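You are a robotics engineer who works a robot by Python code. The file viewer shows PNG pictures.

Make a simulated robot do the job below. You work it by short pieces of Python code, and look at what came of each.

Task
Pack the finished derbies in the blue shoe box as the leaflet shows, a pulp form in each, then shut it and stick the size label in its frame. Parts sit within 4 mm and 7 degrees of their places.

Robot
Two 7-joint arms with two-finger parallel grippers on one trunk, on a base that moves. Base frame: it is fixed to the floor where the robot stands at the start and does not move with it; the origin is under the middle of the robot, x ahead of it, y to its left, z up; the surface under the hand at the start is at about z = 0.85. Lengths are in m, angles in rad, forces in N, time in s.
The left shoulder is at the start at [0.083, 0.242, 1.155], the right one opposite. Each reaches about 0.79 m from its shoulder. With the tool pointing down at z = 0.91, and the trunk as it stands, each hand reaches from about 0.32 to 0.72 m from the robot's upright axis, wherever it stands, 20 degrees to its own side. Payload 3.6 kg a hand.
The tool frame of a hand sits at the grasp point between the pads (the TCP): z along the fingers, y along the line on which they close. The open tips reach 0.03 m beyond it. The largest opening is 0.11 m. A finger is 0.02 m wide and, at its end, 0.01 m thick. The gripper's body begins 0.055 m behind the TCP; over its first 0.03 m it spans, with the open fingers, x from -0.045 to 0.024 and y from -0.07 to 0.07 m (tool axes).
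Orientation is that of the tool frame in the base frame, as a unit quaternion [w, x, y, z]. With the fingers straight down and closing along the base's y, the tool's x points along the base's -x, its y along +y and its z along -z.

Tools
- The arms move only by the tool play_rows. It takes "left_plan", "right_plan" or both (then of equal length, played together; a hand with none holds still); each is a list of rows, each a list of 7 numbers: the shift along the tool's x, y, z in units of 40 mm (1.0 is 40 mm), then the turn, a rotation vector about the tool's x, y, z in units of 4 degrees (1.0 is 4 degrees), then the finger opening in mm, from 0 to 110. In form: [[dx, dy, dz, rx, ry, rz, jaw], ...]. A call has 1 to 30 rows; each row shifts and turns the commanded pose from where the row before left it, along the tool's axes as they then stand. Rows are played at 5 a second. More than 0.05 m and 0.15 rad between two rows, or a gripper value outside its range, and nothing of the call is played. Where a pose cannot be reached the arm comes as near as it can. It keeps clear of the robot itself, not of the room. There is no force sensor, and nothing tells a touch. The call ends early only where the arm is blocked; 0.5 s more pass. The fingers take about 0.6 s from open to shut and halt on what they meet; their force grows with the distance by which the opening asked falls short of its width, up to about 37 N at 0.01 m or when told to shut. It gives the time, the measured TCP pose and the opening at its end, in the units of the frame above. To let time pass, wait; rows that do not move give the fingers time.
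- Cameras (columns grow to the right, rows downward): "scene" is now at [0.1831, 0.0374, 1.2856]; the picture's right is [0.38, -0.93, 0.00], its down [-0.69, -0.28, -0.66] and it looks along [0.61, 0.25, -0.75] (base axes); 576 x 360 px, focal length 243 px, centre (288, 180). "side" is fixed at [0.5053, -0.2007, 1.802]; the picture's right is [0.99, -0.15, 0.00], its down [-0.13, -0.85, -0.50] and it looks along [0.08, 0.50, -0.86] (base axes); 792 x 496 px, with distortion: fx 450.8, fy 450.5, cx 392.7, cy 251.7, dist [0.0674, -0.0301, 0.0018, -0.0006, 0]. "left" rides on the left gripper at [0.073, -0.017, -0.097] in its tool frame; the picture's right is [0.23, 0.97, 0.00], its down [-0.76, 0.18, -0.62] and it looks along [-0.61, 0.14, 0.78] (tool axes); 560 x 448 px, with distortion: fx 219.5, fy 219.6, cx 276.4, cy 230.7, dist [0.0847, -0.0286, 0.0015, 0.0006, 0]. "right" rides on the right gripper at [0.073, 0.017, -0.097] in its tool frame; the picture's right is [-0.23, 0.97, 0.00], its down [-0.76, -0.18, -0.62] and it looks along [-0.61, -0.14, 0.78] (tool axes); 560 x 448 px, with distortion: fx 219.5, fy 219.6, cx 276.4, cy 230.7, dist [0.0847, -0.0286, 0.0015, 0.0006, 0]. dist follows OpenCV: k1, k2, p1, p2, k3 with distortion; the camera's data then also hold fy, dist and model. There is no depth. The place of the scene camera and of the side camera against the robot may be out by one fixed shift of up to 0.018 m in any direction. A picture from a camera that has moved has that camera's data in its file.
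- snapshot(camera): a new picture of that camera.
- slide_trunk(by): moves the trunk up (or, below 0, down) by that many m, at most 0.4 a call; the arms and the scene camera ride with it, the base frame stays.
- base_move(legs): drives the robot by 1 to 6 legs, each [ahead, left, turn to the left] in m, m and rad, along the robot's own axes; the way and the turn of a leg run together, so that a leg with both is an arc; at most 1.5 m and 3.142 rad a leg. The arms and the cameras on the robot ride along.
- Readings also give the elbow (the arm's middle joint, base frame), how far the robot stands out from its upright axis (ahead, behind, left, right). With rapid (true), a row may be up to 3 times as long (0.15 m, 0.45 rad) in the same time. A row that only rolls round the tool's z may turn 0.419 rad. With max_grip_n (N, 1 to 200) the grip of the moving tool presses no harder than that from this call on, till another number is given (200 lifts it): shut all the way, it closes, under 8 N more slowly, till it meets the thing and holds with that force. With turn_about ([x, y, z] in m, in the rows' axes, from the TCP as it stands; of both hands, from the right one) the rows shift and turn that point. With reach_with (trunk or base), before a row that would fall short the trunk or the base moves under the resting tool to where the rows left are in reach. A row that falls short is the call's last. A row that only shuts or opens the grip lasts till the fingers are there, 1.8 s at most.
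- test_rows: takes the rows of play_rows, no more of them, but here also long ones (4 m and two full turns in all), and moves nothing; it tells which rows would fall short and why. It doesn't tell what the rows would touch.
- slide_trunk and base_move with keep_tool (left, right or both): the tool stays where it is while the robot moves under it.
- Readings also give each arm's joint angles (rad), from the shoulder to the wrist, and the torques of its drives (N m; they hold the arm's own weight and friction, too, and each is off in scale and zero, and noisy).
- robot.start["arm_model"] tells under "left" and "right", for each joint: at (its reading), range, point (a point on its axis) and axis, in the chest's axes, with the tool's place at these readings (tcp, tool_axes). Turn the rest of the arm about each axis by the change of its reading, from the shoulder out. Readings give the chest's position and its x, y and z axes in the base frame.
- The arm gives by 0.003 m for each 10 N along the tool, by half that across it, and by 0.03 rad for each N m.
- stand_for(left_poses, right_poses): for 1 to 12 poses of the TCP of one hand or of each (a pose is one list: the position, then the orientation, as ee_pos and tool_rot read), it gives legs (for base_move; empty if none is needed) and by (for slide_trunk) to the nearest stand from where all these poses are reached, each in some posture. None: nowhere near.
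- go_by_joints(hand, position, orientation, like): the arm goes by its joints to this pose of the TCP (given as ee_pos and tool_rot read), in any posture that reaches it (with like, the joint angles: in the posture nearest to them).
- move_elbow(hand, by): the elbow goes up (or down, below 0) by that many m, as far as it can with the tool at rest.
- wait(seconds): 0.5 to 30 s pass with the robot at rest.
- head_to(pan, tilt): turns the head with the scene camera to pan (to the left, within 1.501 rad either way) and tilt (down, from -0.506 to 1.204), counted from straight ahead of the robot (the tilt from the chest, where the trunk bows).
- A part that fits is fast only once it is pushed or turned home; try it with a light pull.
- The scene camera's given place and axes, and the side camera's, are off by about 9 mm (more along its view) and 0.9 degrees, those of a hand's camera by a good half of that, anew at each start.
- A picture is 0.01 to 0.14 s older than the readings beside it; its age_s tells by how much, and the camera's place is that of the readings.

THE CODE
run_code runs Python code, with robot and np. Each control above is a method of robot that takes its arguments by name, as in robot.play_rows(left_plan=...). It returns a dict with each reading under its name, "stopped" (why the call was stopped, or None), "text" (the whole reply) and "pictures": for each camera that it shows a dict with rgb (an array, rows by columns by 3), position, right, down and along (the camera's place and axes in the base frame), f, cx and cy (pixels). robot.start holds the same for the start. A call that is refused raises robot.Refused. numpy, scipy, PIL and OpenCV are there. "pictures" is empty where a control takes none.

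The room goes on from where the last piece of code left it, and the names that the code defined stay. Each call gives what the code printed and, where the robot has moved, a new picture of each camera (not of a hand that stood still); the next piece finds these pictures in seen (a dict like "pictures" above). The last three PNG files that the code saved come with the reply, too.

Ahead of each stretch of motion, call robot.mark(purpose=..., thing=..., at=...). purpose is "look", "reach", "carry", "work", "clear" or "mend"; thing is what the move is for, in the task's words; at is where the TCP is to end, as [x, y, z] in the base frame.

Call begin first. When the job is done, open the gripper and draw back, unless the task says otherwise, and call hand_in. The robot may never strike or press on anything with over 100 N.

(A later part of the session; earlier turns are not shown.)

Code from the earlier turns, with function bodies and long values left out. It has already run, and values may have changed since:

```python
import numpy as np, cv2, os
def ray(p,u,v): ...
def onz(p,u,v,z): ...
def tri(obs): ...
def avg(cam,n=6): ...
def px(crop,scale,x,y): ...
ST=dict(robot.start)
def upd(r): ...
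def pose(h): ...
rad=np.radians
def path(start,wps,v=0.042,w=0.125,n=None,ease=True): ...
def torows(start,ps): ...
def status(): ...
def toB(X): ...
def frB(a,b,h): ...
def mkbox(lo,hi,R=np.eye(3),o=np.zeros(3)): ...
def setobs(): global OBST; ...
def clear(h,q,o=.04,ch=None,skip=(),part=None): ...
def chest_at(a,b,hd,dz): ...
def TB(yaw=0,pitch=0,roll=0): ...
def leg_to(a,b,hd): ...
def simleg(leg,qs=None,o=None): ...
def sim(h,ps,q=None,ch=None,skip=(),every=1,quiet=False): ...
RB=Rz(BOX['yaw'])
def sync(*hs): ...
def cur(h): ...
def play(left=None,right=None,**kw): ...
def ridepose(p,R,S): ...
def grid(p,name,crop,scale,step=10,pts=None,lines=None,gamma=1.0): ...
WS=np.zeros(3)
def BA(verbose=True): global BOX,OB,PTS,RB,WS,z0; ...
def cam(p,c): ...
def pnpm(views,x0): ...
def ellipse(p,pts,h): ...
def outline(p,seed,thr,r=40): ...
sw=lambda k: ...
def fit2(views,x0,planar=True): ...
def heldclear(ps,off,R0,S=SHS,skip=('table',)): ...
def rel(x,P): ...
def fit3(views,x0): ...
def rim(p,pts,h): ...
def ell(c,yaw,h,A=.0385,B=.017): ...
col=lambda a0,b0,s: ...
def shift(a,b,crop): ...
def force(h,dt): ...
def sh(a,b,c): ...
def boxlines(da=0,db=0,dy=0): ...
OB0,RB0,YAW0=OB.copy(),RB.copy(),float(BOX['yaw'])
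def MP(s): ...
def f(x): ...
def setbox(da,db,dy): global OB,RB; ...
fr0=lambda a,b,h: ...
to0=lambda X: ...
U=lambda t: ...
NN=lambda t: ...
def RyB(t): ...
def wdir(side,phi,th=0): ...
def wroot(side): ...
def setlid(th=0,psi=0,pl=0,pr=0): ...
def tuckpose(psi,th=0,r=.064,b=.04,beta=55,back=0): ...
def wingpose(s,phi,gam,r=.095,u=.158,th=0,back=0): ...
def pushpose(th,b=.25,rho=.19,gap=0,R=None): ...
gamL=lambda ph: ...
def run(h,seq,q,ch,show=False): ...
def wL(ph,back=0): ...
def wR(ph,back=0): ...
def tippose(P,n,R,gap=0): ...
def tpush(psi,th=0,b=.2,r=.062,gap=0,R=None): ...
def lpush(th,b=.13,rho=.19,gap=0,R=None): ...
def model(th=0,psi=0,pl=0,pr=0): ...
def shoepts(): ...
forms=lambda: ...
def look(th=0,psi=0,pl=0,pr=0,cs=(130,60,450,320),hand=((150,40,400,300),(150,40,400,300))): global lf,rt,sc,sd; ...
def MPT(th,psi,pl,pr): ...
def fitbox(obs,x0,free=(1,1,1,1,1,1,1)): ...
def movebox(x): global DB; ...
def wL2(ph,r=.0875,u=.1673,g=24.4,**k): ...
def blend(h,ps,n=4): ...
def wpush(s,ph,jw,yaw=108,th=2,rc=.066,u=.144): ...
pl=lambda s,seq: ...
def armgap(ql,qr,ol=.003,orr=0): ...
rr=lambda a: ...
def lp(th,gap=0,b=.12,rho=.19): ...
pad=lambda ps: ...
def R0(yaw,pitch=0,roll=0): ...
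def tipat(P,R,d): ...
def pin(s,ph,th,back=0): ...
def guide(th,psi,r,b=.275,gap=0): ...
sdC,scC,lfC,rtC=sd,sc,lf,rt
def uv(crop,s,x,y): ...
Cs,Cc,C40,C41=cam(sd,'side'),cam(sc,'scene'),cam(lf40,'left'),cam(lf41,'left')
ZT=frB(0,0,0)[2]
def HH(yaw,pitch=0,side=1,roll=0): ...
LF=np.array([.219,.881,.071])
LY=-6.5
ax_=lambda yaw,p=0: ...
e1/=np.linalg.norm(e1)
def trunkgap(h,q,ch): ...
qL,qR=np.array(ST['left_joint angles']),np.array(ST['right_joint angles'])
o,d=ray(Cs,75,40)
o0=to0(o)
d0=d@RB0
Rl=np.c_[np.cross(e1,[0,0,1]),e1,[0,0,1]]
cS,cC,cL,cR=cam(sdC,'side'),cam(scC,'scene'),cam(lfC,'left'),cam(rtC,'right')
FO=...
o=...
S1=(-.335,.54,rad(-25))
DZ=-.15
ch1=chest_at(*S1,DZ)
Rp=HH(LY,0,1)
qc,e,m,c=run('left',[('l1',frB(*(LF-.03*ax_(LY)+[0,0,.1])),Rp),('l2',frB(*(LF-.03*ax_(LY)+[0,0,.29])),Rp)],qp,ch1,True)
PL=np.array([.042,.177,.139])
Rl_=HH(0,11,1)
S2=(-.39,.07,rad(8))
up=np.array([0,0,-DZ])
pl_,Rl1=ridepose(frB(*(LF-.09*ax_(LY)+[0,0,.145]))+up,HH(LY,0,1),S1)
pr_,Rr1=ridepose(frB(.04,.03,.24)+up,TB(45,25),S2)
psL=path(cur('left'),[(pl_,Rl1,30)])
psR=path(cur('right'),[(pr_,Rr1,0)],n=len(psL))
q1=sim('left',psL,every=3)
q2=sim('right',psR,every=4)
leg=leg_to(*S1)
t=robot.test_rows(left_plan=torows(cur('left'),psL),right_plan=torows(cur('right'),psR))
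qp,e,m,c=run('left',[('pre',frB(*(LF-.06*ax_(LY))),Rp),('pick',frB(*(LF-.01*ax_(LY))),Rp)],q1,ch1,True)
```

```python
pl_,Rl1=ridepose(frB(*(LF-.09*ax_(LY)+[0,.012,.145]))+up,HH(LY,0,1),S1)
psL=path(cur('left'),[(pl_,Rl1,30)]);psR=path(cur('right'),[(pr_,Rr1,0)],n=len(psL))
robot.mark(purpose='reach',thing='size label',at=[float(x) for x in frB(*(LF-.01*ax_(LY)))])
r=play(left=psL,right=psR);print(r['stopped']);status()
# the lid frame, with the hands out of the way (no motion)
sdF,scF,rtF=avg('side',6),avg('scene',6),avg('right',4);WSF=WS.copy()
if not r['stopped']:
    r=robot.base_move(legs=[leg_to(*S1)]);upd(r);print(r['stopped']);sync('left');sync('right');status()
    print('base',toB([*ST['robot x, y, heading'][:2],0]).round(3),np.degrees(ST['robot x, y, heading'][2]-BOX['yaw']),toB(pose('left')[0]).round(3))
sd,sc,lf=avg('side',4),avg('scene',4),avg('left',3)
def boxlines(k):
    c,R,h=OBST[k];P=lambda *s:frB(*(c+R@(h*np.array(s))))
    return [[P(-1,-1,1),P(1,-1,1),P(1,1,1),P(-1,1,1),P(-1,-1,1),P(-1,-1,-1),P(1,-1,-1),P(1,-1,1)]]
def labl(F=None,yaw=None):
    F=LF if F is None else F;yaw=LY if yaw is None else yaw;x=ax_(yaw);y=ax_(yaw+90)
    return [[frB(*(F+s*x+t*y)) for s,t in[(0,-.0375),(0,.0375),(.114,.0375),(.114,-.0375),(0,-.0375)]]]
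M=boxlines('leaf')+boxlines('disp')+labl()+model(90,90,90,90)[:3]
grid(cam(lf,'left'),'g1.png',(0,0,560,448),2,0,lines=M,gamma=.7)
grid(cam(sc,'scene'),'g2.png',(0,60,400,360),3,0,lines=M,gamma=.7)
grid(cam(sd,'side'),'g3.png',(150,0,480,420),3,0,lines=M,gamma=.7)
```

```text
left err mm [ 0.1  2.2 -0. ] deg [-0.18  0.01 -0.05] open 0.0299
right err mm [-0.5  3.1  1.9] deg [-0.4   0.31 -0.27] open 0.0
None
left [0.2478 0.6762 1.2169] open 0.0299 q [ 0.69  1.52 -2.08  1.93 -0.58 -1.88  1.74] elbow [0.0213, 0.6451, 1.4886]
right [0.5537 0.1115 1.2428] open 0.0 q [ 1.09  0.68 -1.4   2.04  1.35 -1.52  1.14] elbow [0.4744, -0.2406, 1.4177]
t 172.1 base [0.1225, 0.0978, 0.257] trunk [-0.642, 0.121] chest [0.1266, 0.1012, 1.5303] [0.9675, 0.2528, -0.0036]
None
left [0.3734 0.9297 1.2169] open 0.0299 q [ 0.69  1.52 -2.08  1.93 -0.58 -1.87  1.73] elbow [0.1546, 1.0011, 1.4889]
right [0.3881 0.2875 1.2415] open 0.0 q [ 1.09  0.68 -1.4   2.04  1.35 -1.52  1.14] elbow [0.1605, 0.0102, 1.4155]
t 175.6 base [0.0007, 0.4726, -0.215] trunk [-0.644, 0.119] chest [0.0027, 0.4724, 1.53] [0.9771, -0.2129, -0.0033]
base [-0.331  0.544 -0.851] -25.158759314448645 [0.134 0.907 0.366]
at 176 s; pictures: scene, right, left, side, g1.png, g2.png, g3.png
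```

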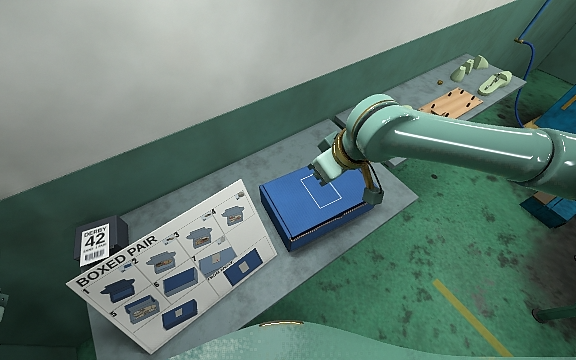

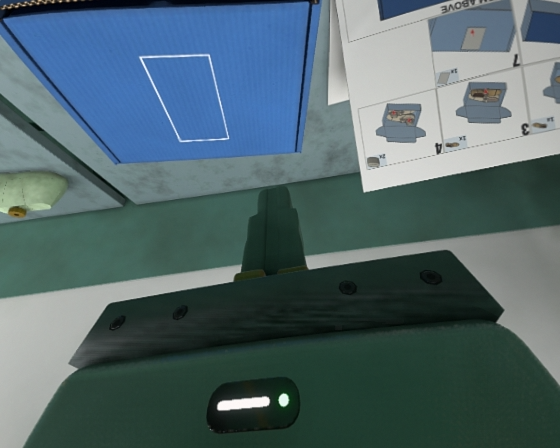

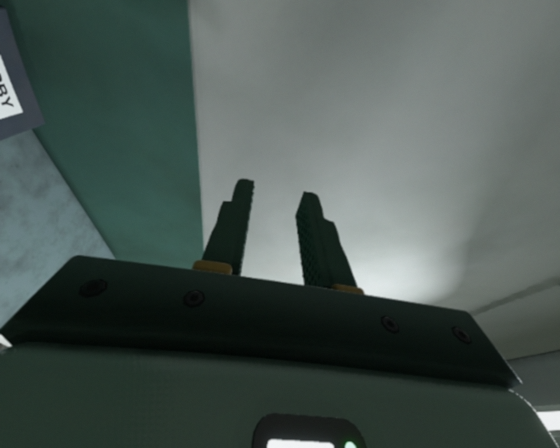

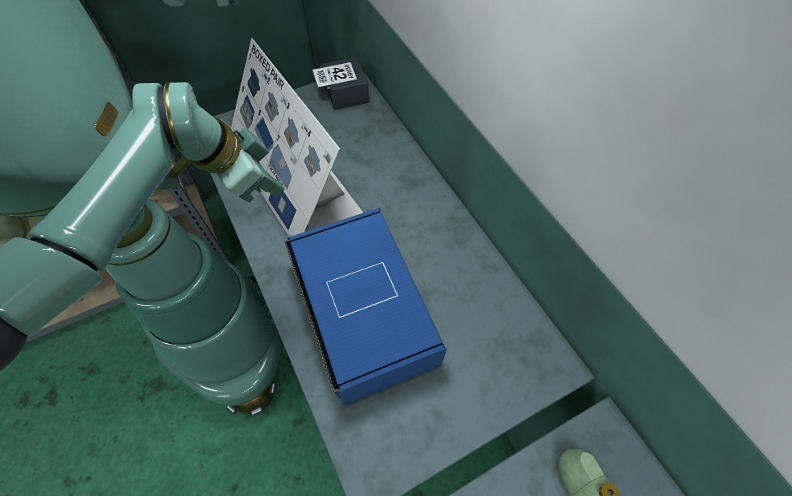

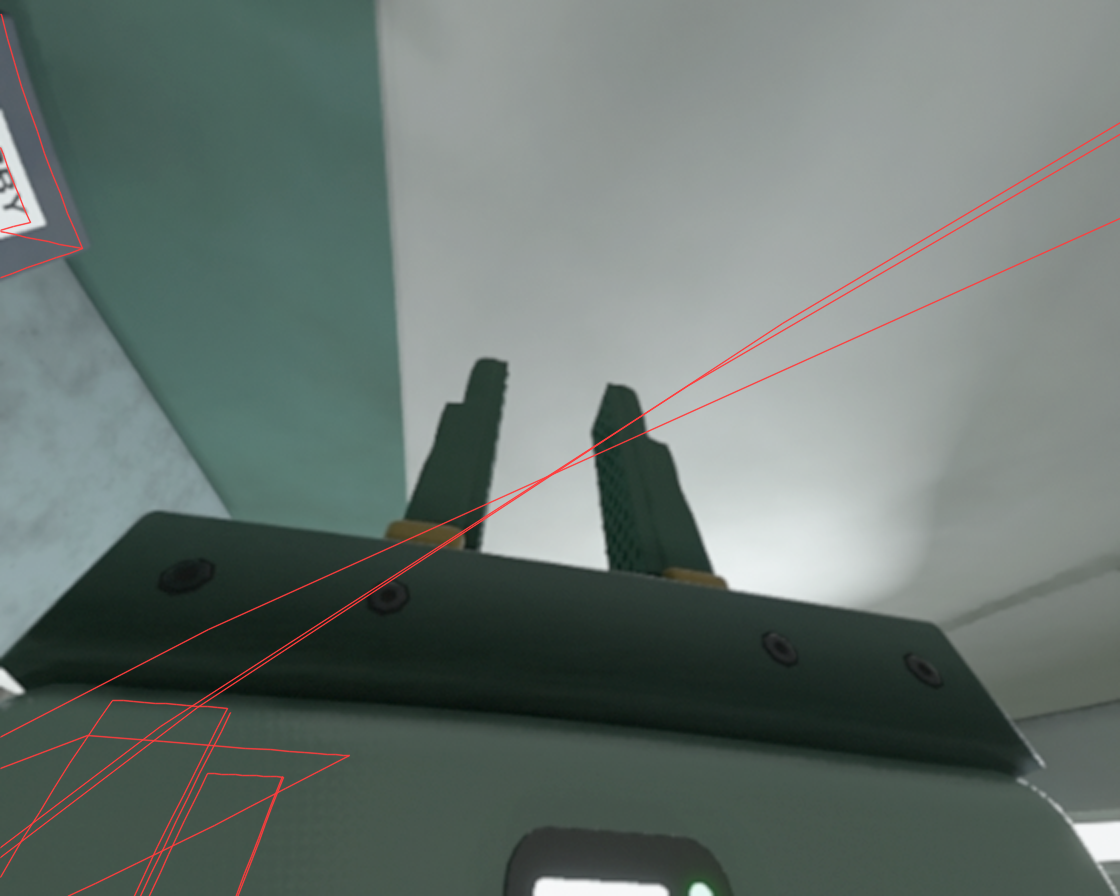

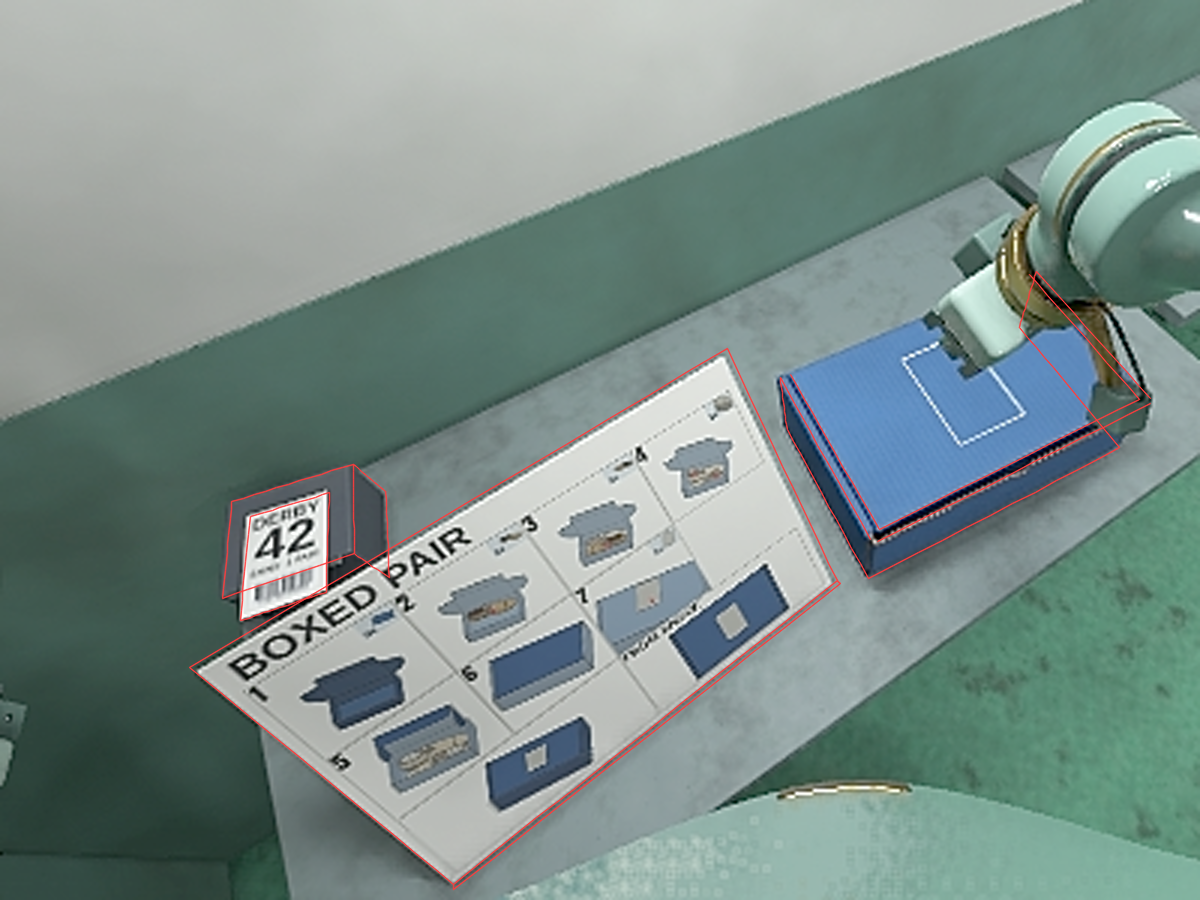

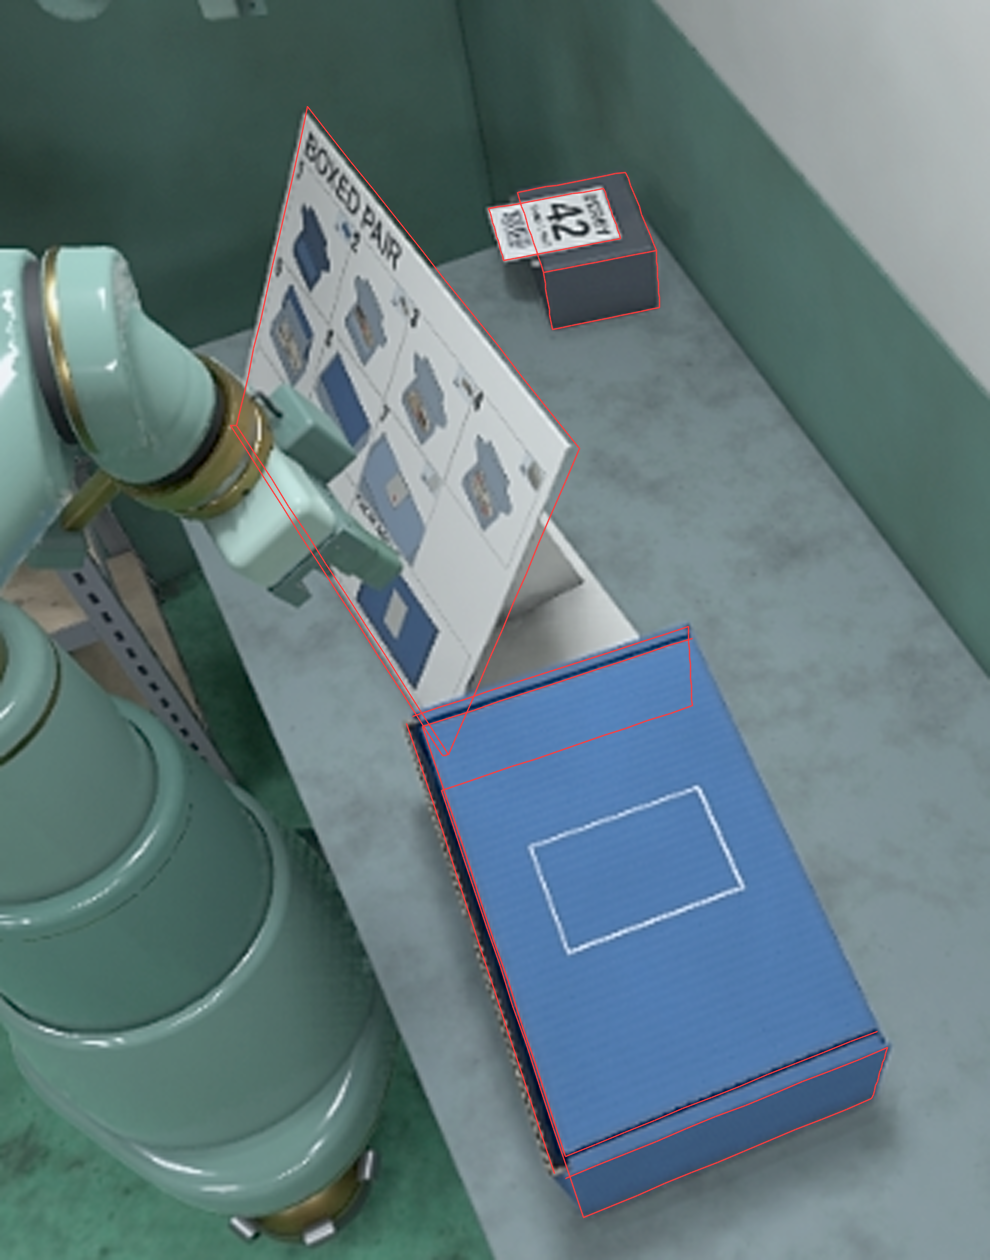

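```python
lf50=lf;sc50=sc
r=robot.slide_trunk(by=DZ);upd(r);print(r['stopped']);sync('left');sync('right');status()
lf51,sc51,sd51=avg('left',4),avg('scene',4),avg('side',4)
print(toB(pose('left')[0]).round(3),clear('left',ST['left_joint angles'],.03))
psL=path(cur('left'),[(frB(*(LF-.08*ax_(LY)+[0,.006,.06])),Rp,30),(frB(*(LF-.06*ax_(LY)+[0,.002,.012])),Rp,30)])
sim('left',psL)
print(robot.test_rows(left_plan=torows(cur('left'),psL))['text'][:200])
grid(cam(lf51,'left'),'g1.png',(0,0,300,300),4,0,lines=boxlines('disp')+labl(),gamma=.7)
```

```text
None
left [0.3729 0.9289 1.0678] open 0.0299 q [ 0.08  1.53 -1.45  1.94 -0.61 -1.87  1.73] elbow [0.1565, 0.9998, 1.3391]
right [0.3883 0.2867 1.0929] open 0.0 q [ 1.08  0.69 -1.36  2.07  1.34 -1.56  1.17] elbow [0.1616, 0.0101, 1.2586]
t 178.0 base [0.0008, 0.4723, -0.215] trunk [-0.494, 0.269] chest [0.0114, 0.4695, 1.3827] [0.9767, -0.2124, -0.0293]
[0.133 0.907 0.217] (np.float64(0.03790516168593519), 'leaf', 54)
0 [0.133 0.904 0.2  ] [ 0.09  1.47 -1.45  1.87 -0.62 -1.86  1.73] e0.000 clr 0.037 leaf 54 elb [-0.06  1.02  0.47]
1 [0.135 0.9   0.165] [ 0.09  1.36 -1.45  1.75 -0.64 -1.85  1.73] e0.000 clr 0.039 leaf 55 elb [-0.07  1.02  0.44]
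2 [0.14  0.896 0.131] [ 0.1   1.25 -1.46  1.6  -0.67 -1.82  1.75] e0.000 clr 0.046 leaf 55 elb [-0.07  1.    0.41]
3 [0.151 0.892 0.098] [ 0.13  1.14 -1.46  1.43 -0.7  -1.77  1.78] e0.000 clr 0.041 table 24 elb [-0.07  0.99  0.38]
4 [0.159 0.89  0.083] [ 0.15  1.09 -1.47  1.34 -0.71 -1.74  1.79] e0.000 clr 0.026 table 24 elb [-0.07  0.98  0.36]
worst (np.float64(0.02617095275105441), 'table', 24)
every row is in reach
at 178 s; pictures: scene, right, left, side, g1.png
```

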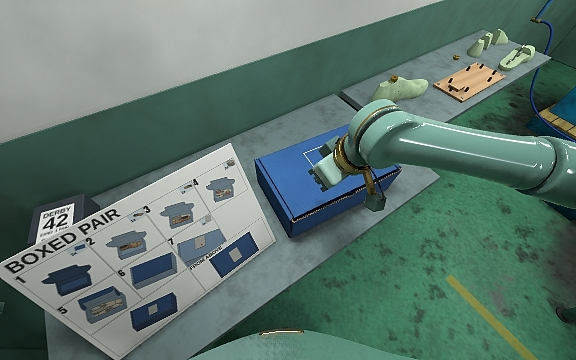

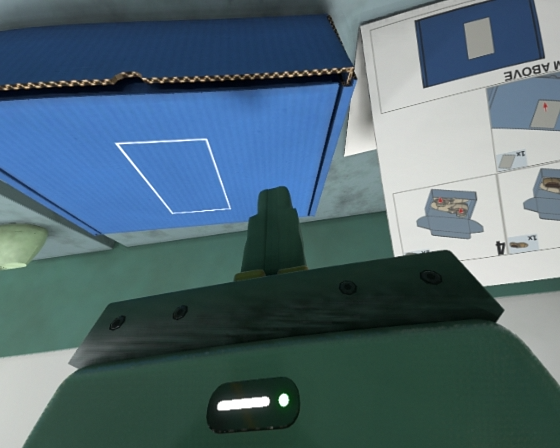

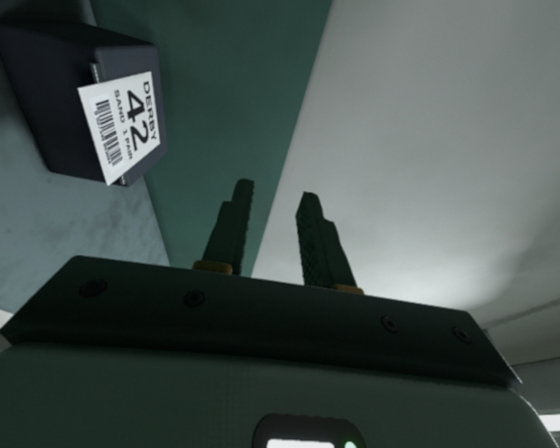

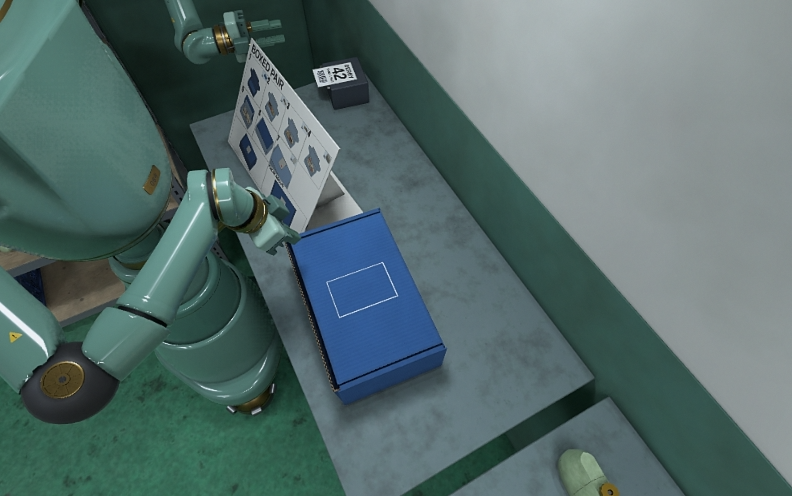

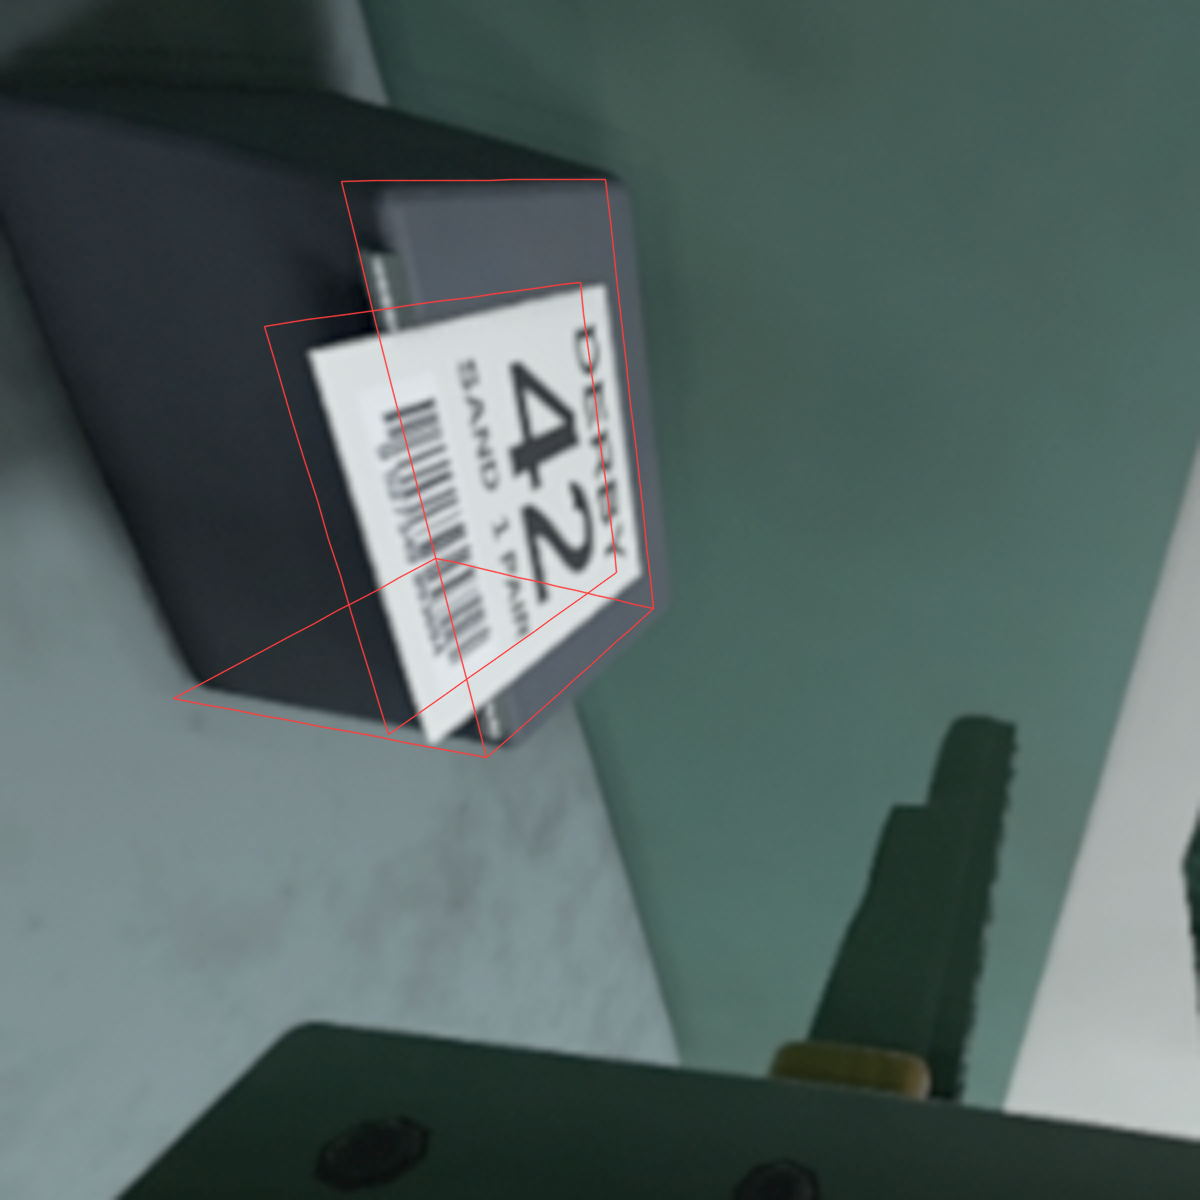

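```python
robot.mark(purpose='reach',thing='size label',at=[float(x) for x in psL[-1][0]])
r=play(left=psL);print(r['stopped']);status()
lf52,sd52=avg('left',5),avg('side',6)
grid(cam(lf52,'left'),'g1.png',(150,0,400,250),5,0,gamma=.6)
grid(cam(lf51,'left'),'g2.png',(40,30,190,200),8,0,gamma=.7)
grid(cam(sd52,'side'),'g3.png',(190,20,390,130),6,0,gamma=.7)
```

```text
left err mm [-1.  -0.5  0.3] deg [-0.24  0.1  -0.03] open 0.0299
None
left [0.4012 0.9179 0.9342] open 0.0299 q [ 0.13  1.09 -1.44  1.35 -0.73 -1.72  1.78] elbow [0.1575, 0.9559, 1.2155]
right [0.3885 0.2863 1.0921] open 0.0 q [ 1.08  0.69 -1.36  2.07  1.34 -1.56  1.17] elbow [0.1619, 0.008, 1.26]
t 179.6 base [0.0007, 0.4722, -0.215] trunk [-0.494, 0.269] chest [0.0117, 0.4694, 1.3826] [0.9767, -0.2124, -0.0296]
at 180 s; pictures: scene, left, side, g1.png, g2.png, g3.png
```

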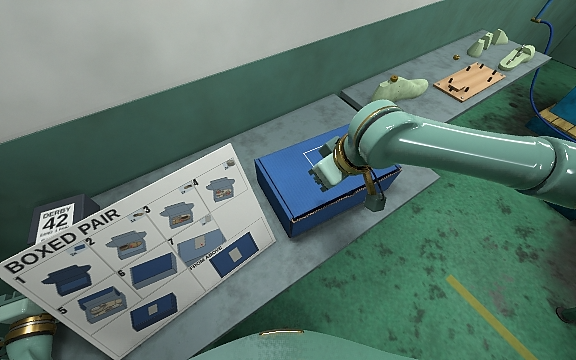

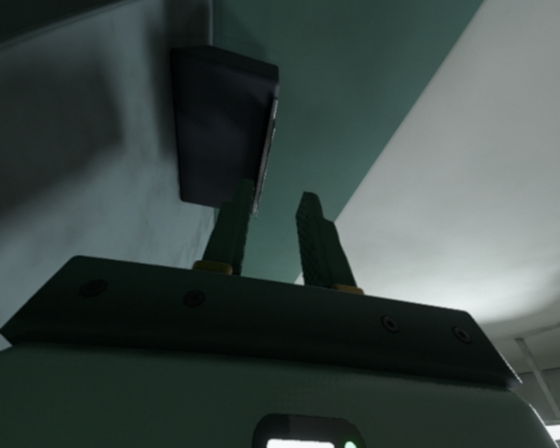

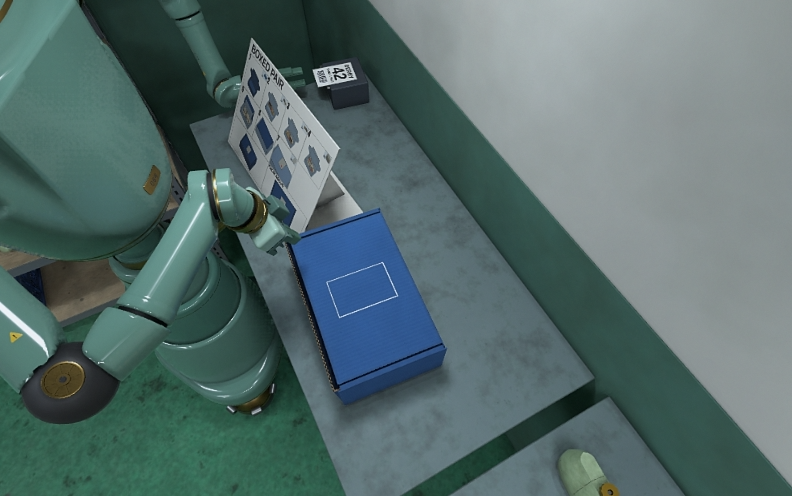

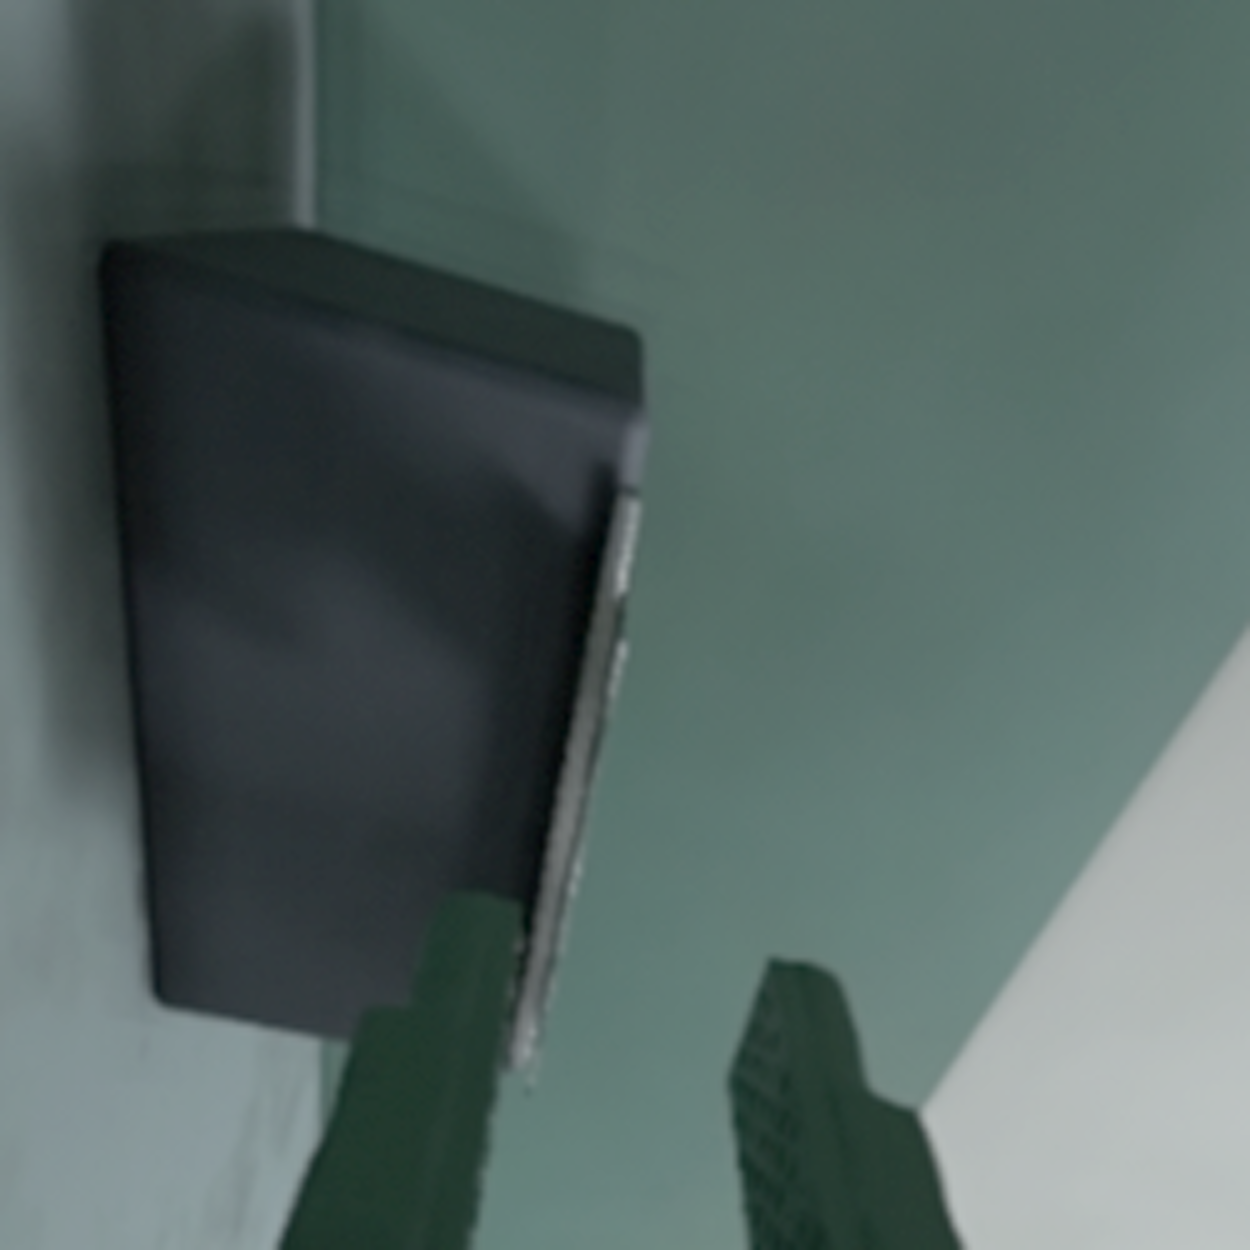

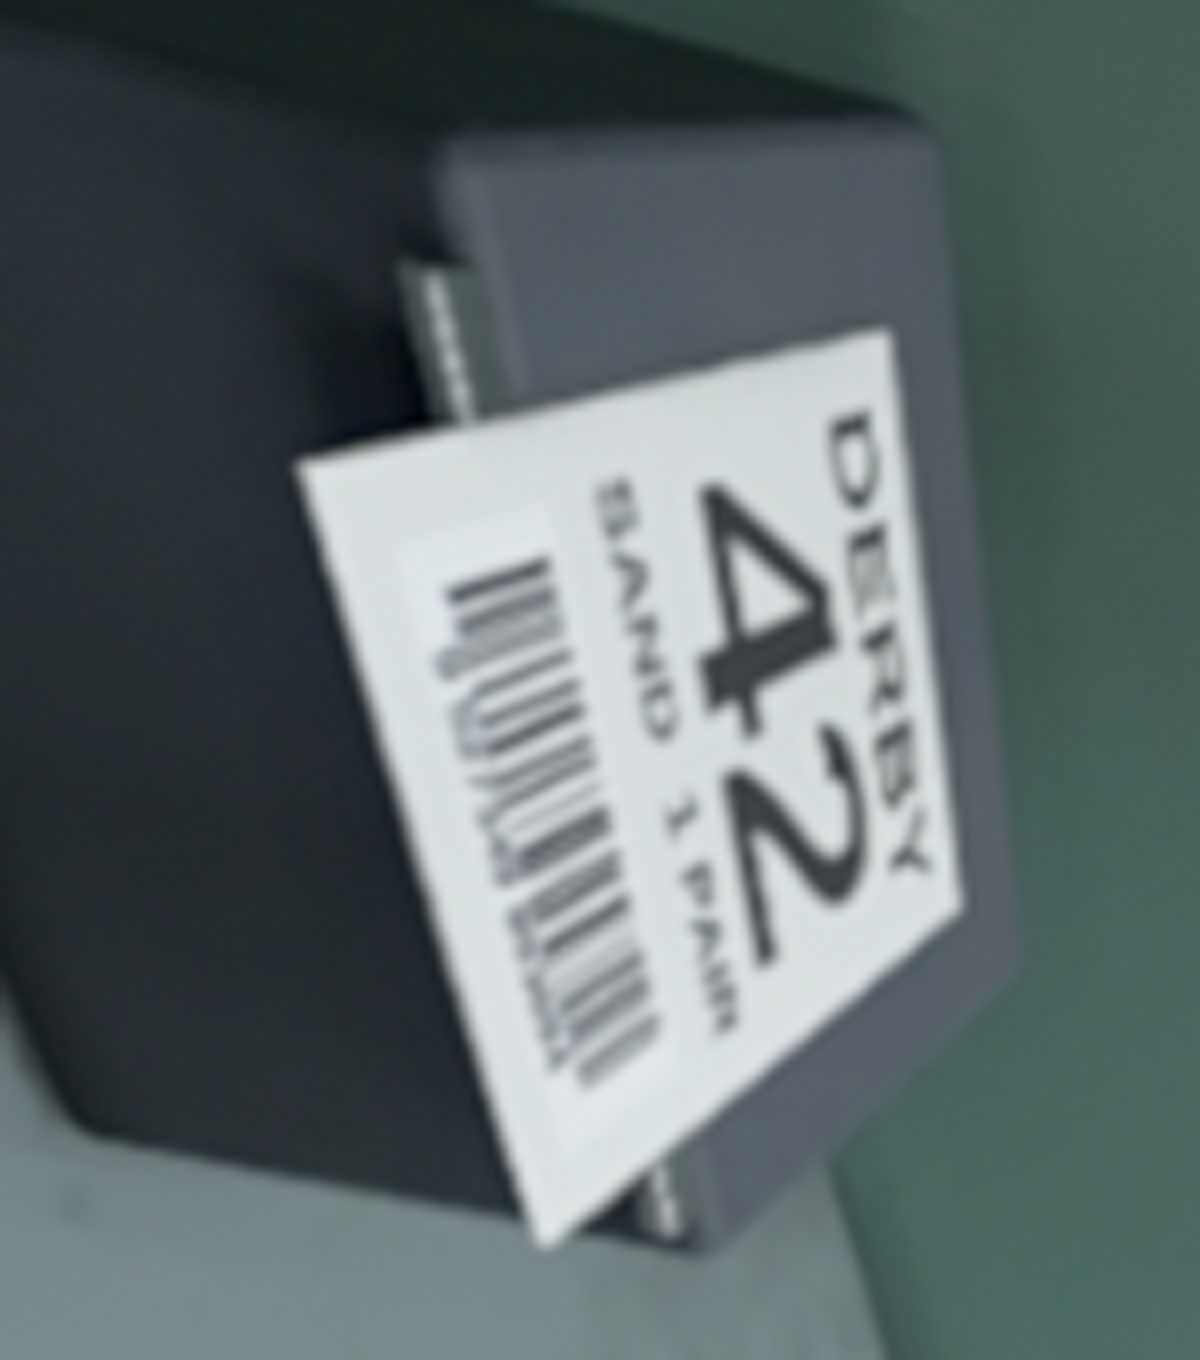

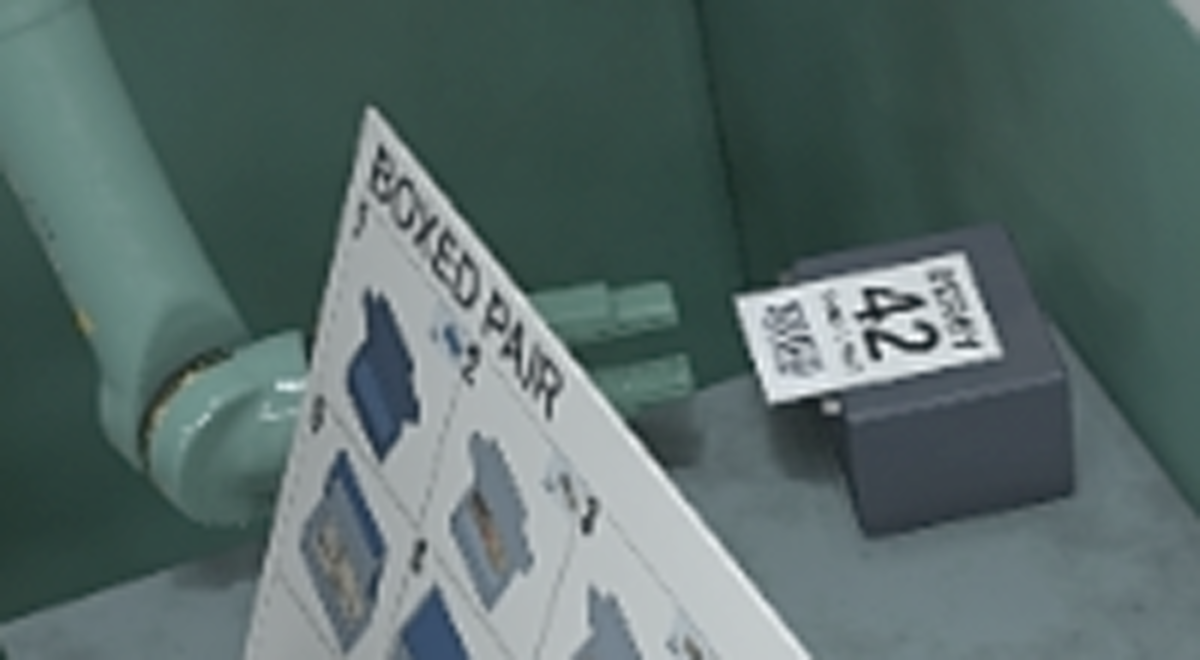

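```python
C51,C52,C50=cam(lf51,'left'),cam(lf52,'left'),cam(lf50,'left')
print('cam',toB(C52['position']).round(4),toB(lf52['position']).round(4),'tcp',toB(pose('left')[0]).round(4))
for xy in[(624,650),(578,870),(531,1085),(640,498),(645,425)]:
    o,d=ray(C52,*px((150,0),5,*xy));d=d@RB;print(xy,d.round(4),'h at .18',(toB(o)+d*.18).round(4))
P51={'FL':(294,463),'FR':(543,1252),'BR':(965,908),'BL':(890,326)}
for k,xy in {'FL':(621,595),'FR':(531,1090)}.items():
    X,e=tri([(C51,*px((40,30),8,*P51[k])),(C52,*px((150,0),5,*xy))]);print(k,toB(X).round(4),e)
X,e=tri([(C51,*px((40,30),8,400,258)),(C52,*px((150,0),5,620,495))]);print('bar L',toB(X).round(4),e)
X,e=tri([(C51,*px((40,30),8,*P51['BR'])),(C50,*px((0,0),2,46,224))]);print('BR',toB(X).round(4),e)
for hh in(.068,.070,.072,.074):
    Q={k:toB(onz(C51,*px((40,30),8,*xy),ZT+hh)) for k,xy in P51.items()}
    n=np.linalg.norm
    print(hh,{k:v[:2].round(4).tolist() for k,v in Q.items()},'w',n(Q['FL']-Q['FR']).round(4),n(Q['BL']-Q['BR']).round(4),'l',n(Q['FL']-Q['BL']).round(4),n(Q['FR']-Q['BR']).round(4),
      'yaw',[round(float(np.degrees(np.arctan2(*(Q[a]-Q[b])[1::-1]))),1) for a,b in[('BL','FL'),('BR','FR'),('FL','FR'),('BL','BR')]],'bar',toB(onz(C51,*px((40,30),8,420,262),ZT+hh-.001)).round(4),toB(onz(C51,*px((40,30),8,660,1235),ZT+hh-.001)).round(4))
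p,R=pose('left')
fl=[[p+R@np.array([x,s*y,z]) for x,y,z in[(.01,.015,-.05),(.01,.015,.03),(.01,.025,.03),(.01,.025,.005),(.01,.03,.005),(.01,.033,-.05)]] for s in(-1,1)]+[[p+R@np.array([x,.015,z]) for x,z in[(.01,.03),(-.01,.03),(-.01,-.05)]]]
grid(C52,'g1.png',(180,140,380,310),6,0,lines=fl,gamma=.5)
grid(cam(sd52,'side'),'g2.png',(260,45,380,115),10,0,lines=fl+labl(),gamma=.7)
```

```text
cam [0.0739 0.9691 0.0674] [0.0705 0.9727 0.0667] tcp [0.1583 0.8895 0.0833]
(624, 650) [ 0.938  -0.3431  0.0492] h at .18 [0.2428 0.9073 0.0762]
(578, 870) [ 0.8627 -0.5035  0.0466] h at .18 [0.2292 0.8784 0.0758]
(531, 1085) [ 0.7497 -0.6605  0.0409] h at .18 [0.2089 0.8502 0.0747]
(640, 498) [ 0.969  -0.2442  0.0384] h at .18 [0.2483 0.9251 0.0743]
(645, 425) [ 0.9791 -0.2007  0.0316] h at .18 [0.2502 0.933  0.073 ]
FL [0.2273 0.9169 0.0738] [0.0024, 0.0024]
FR [0.2197 0.839  0.0755] [0.0004, 0.0004]
bar L [0.2519 0.9243 0.0716] [0.0004, 0.0004]
BR [0.3303 0.8308 0.0777] [0.0002, 0.0002]
0.068 {'FL': [0.235, 0.9111], 'FR': [0.2295, 0.8299], 'BR': [0.3525, 0.8187], 'BL': [0.3582, 0.9008]} w 0.0815 0.0822 l 0.1237 0.1235 yaw [-4.8, -5.2, 86.2, 86.0] bar [0.2618 0.9218 0.067 ] [0.2519 0.8172 0.067 ]
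0.07 {'FL': [0.2322, 0.9123], 'FR': [0.2268, 0.8322], 'BR': [0.348, 0.8212], 'BL': [0.3536, 0.902]} w 0.0803 0.081 l 0.1219 0.1217 yaw [-4.8, -5.2, 86.2, 86.0] bar [0.2587 0.9227 0.069 ] [0.2489 0.8198 0.069 ]
0.072 {'FL': [0.2294, 0.9134], 'FR': [0.2241, 0.8345], 'BR': [0.3435, 0.8237], 'BL': [0.349, 0.9033]} w 0.079 0.0798 l 0.12 0.1198 yaw [-4.8, -5.2, 86.2, 86.0] bar [0.2555 0.9237 0.071 ] [0.2459 0.8223 0.071 ]
0.074 {'FL': [0.2266, 0.9145], 'FR': [0.2214, 0.8369], 'BR': [0.3389, 0.8262], 'BL': [0.3444, 0.9046]} w 0.0778 0.0786 l 0.1182 0.118 yaw [-4.8, -5.2, 86.2, 86.0] bar [0.2524 0.9247 0.073 ] [0.2429 0.8248 0.073 ]
at 180 s; pictures: g1.png, g2.png
```

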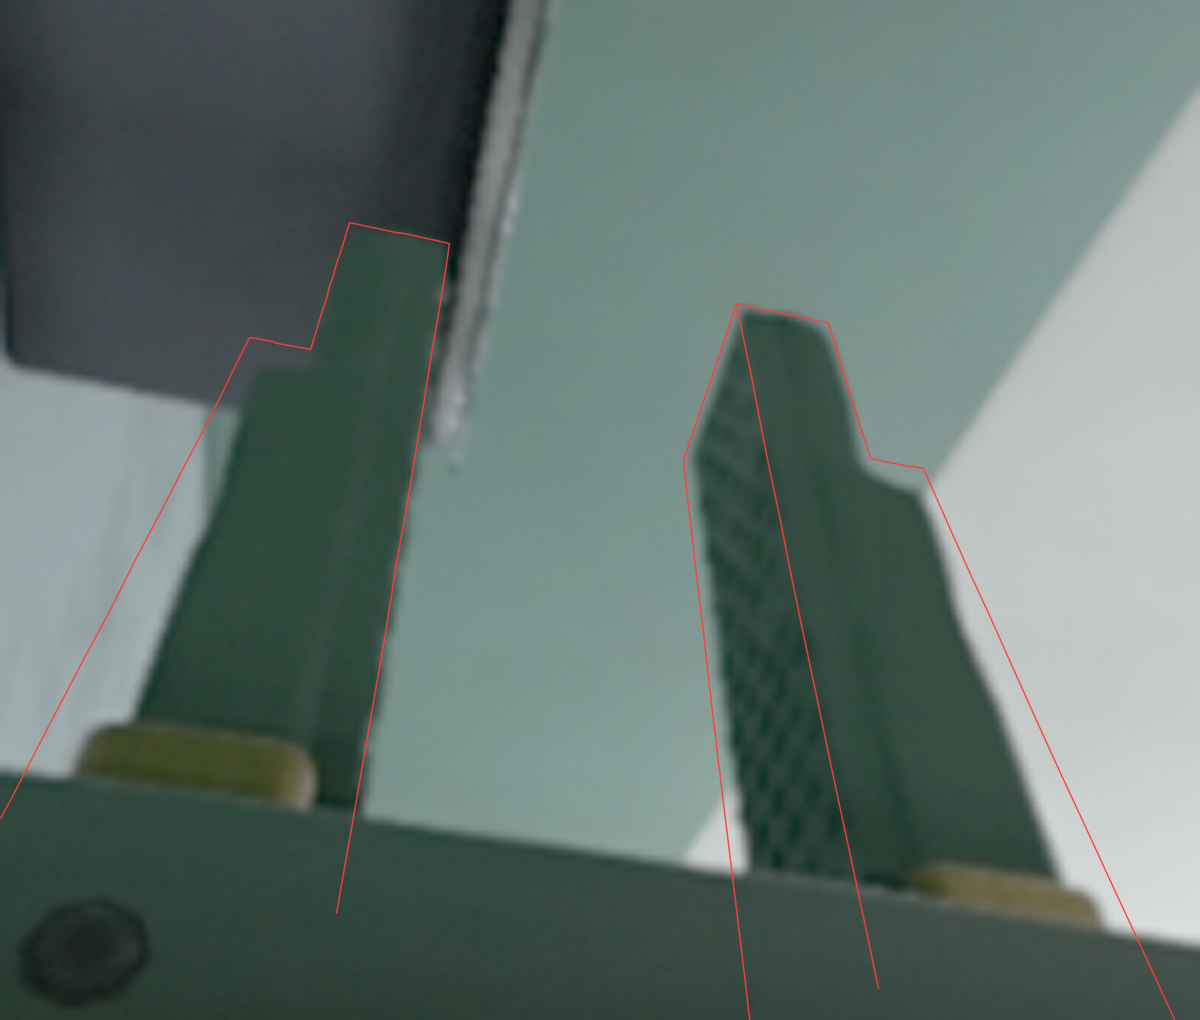

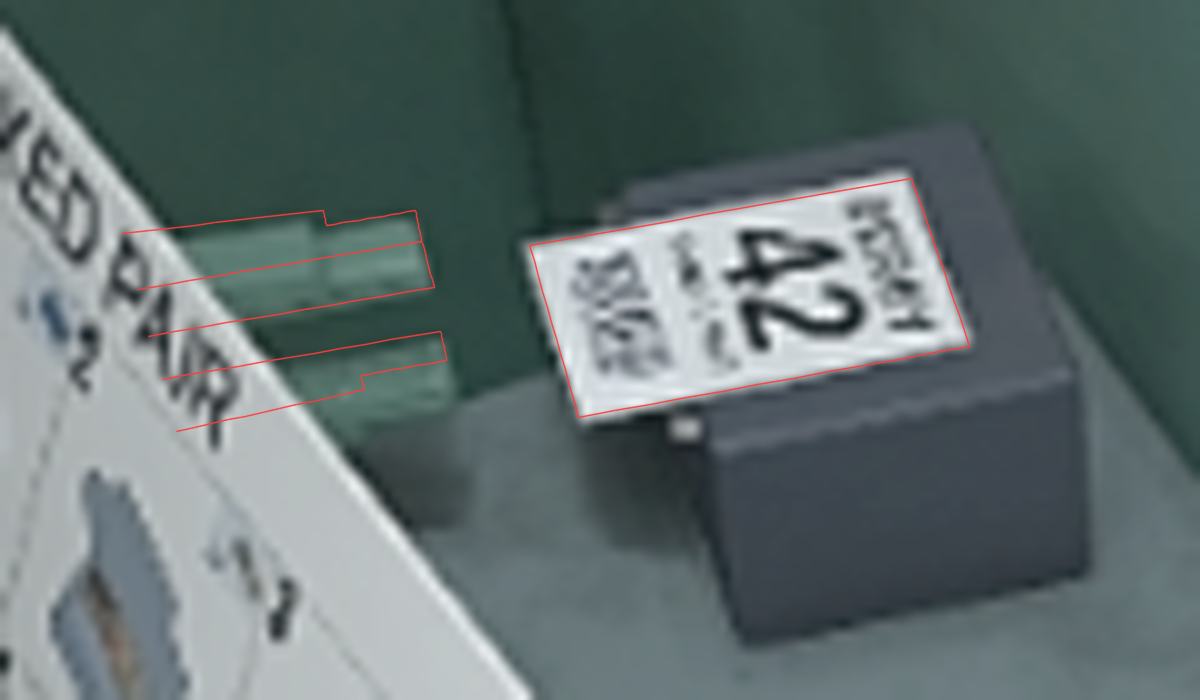

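```python
LF=np.array([.2227,.877,.075]);LY=-4.7;Rp=HH(LY,0,1);LLn,LWd=.1172,.0775
def labl(F=None,yaw=None):
    F=LF if F is None else F;yaw=LY if yaw is None else yaw;x=ax_(yaw);y=ax_(yaw+90)*LWd/2
    return [[frB(*(F+s*x+t*y)) for s,t in[(0,-1),(0,1),(LLn,1),(LLn,-1),(0,-1)]]]
PK=LF-.013*ax_(LY)
psL=path(cur('left'),[(frB(*(PK-.025*ax_(LY))),Rp,26),(frB(*PK),Rp,20)],v=.016)
sim('left',psL)
robot.mark(purpose='reach',thing='size label',at=[float(x) for x in psL[-1][0]])
r=play(left=psL);print(r['stopped']);status()
lf53,sd53=avg('left',5),avg('side',6)
p,R=pose('left');print(toB(p).round(4))
grid(cam(lf53,'left'),'g1.png',(180,40,380,300),5,0,lines=labl(),gamma=.5)
grid(cam(sd53,'side'),'g2.png',(260,45,380,115),10,0,gamma=.7)
```

```text
0 [0.165 0.887 0.08 ] [ 0.14  1.07 -1.43  1.32 -0.73 -1.71  1.77] e0.000 clr 0.023 table 26 elb [-0.07  0.97  0.36]
1 [0.177 0.882 0.076] [ 0.17  1.05 -1.43  1.29 -0.73 -1.68  1.76] e0.000 clr 0.019 table 26 elb [-0.07  0.97  0.35]
2 [0.19  0.879 0.075] [ 0.2   1.03 -1.43  1.26 -0.73 -1.64  1.74] e0.000 clr 0.018 table 27 elb [-0.06  0.96  0.35]
3 [0.203 0.878 0.075] [ 0.23  1.02 -1.44  1.23 -0.74 -1.6   1.74] e0.000 clr 0.018 disp 10 elb [-0.06  0.96  0.35]
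4 [0.21  0.878 0.075] [ 0.25  1.01 -1.44  1.21 -0.74 -1.58  1.74] e0.000 clr 0.011 disp 10 elb [-0.05  0.96  0.35]
worst (np.float64(0.01099521225510201), 'disp', 10)
left err mm [-0.6  0.9 -0.4] deg [-0.18  0.16  0.06] open 0.0207
None
left [0.4533 0.9191 0.9255] open 0.0207 q [ 0.23  1.02 -1.42  1.22 -0.75 -1.58  1.74] elbow [0.176, 0.9366, 1.1977]
right [0.3885 0.2863 1.0919] open 0.0 q [ 1.08  0.69 -1.36  2.07  1.34 -1.56  1.16] elbow [0.1619, 0.008, 1.26]
t 181.4 base [0.0008, 0.4722, -0.215] trunk [-0.494, 0.269] chest [0.0118, 0.4694, 1.3826] [0.9767, -0.2124, -0.0296]
[0.2094 0.8791 0.0746]
at 181 s; pictures: scene, left, side, g1.png, g2.png
```

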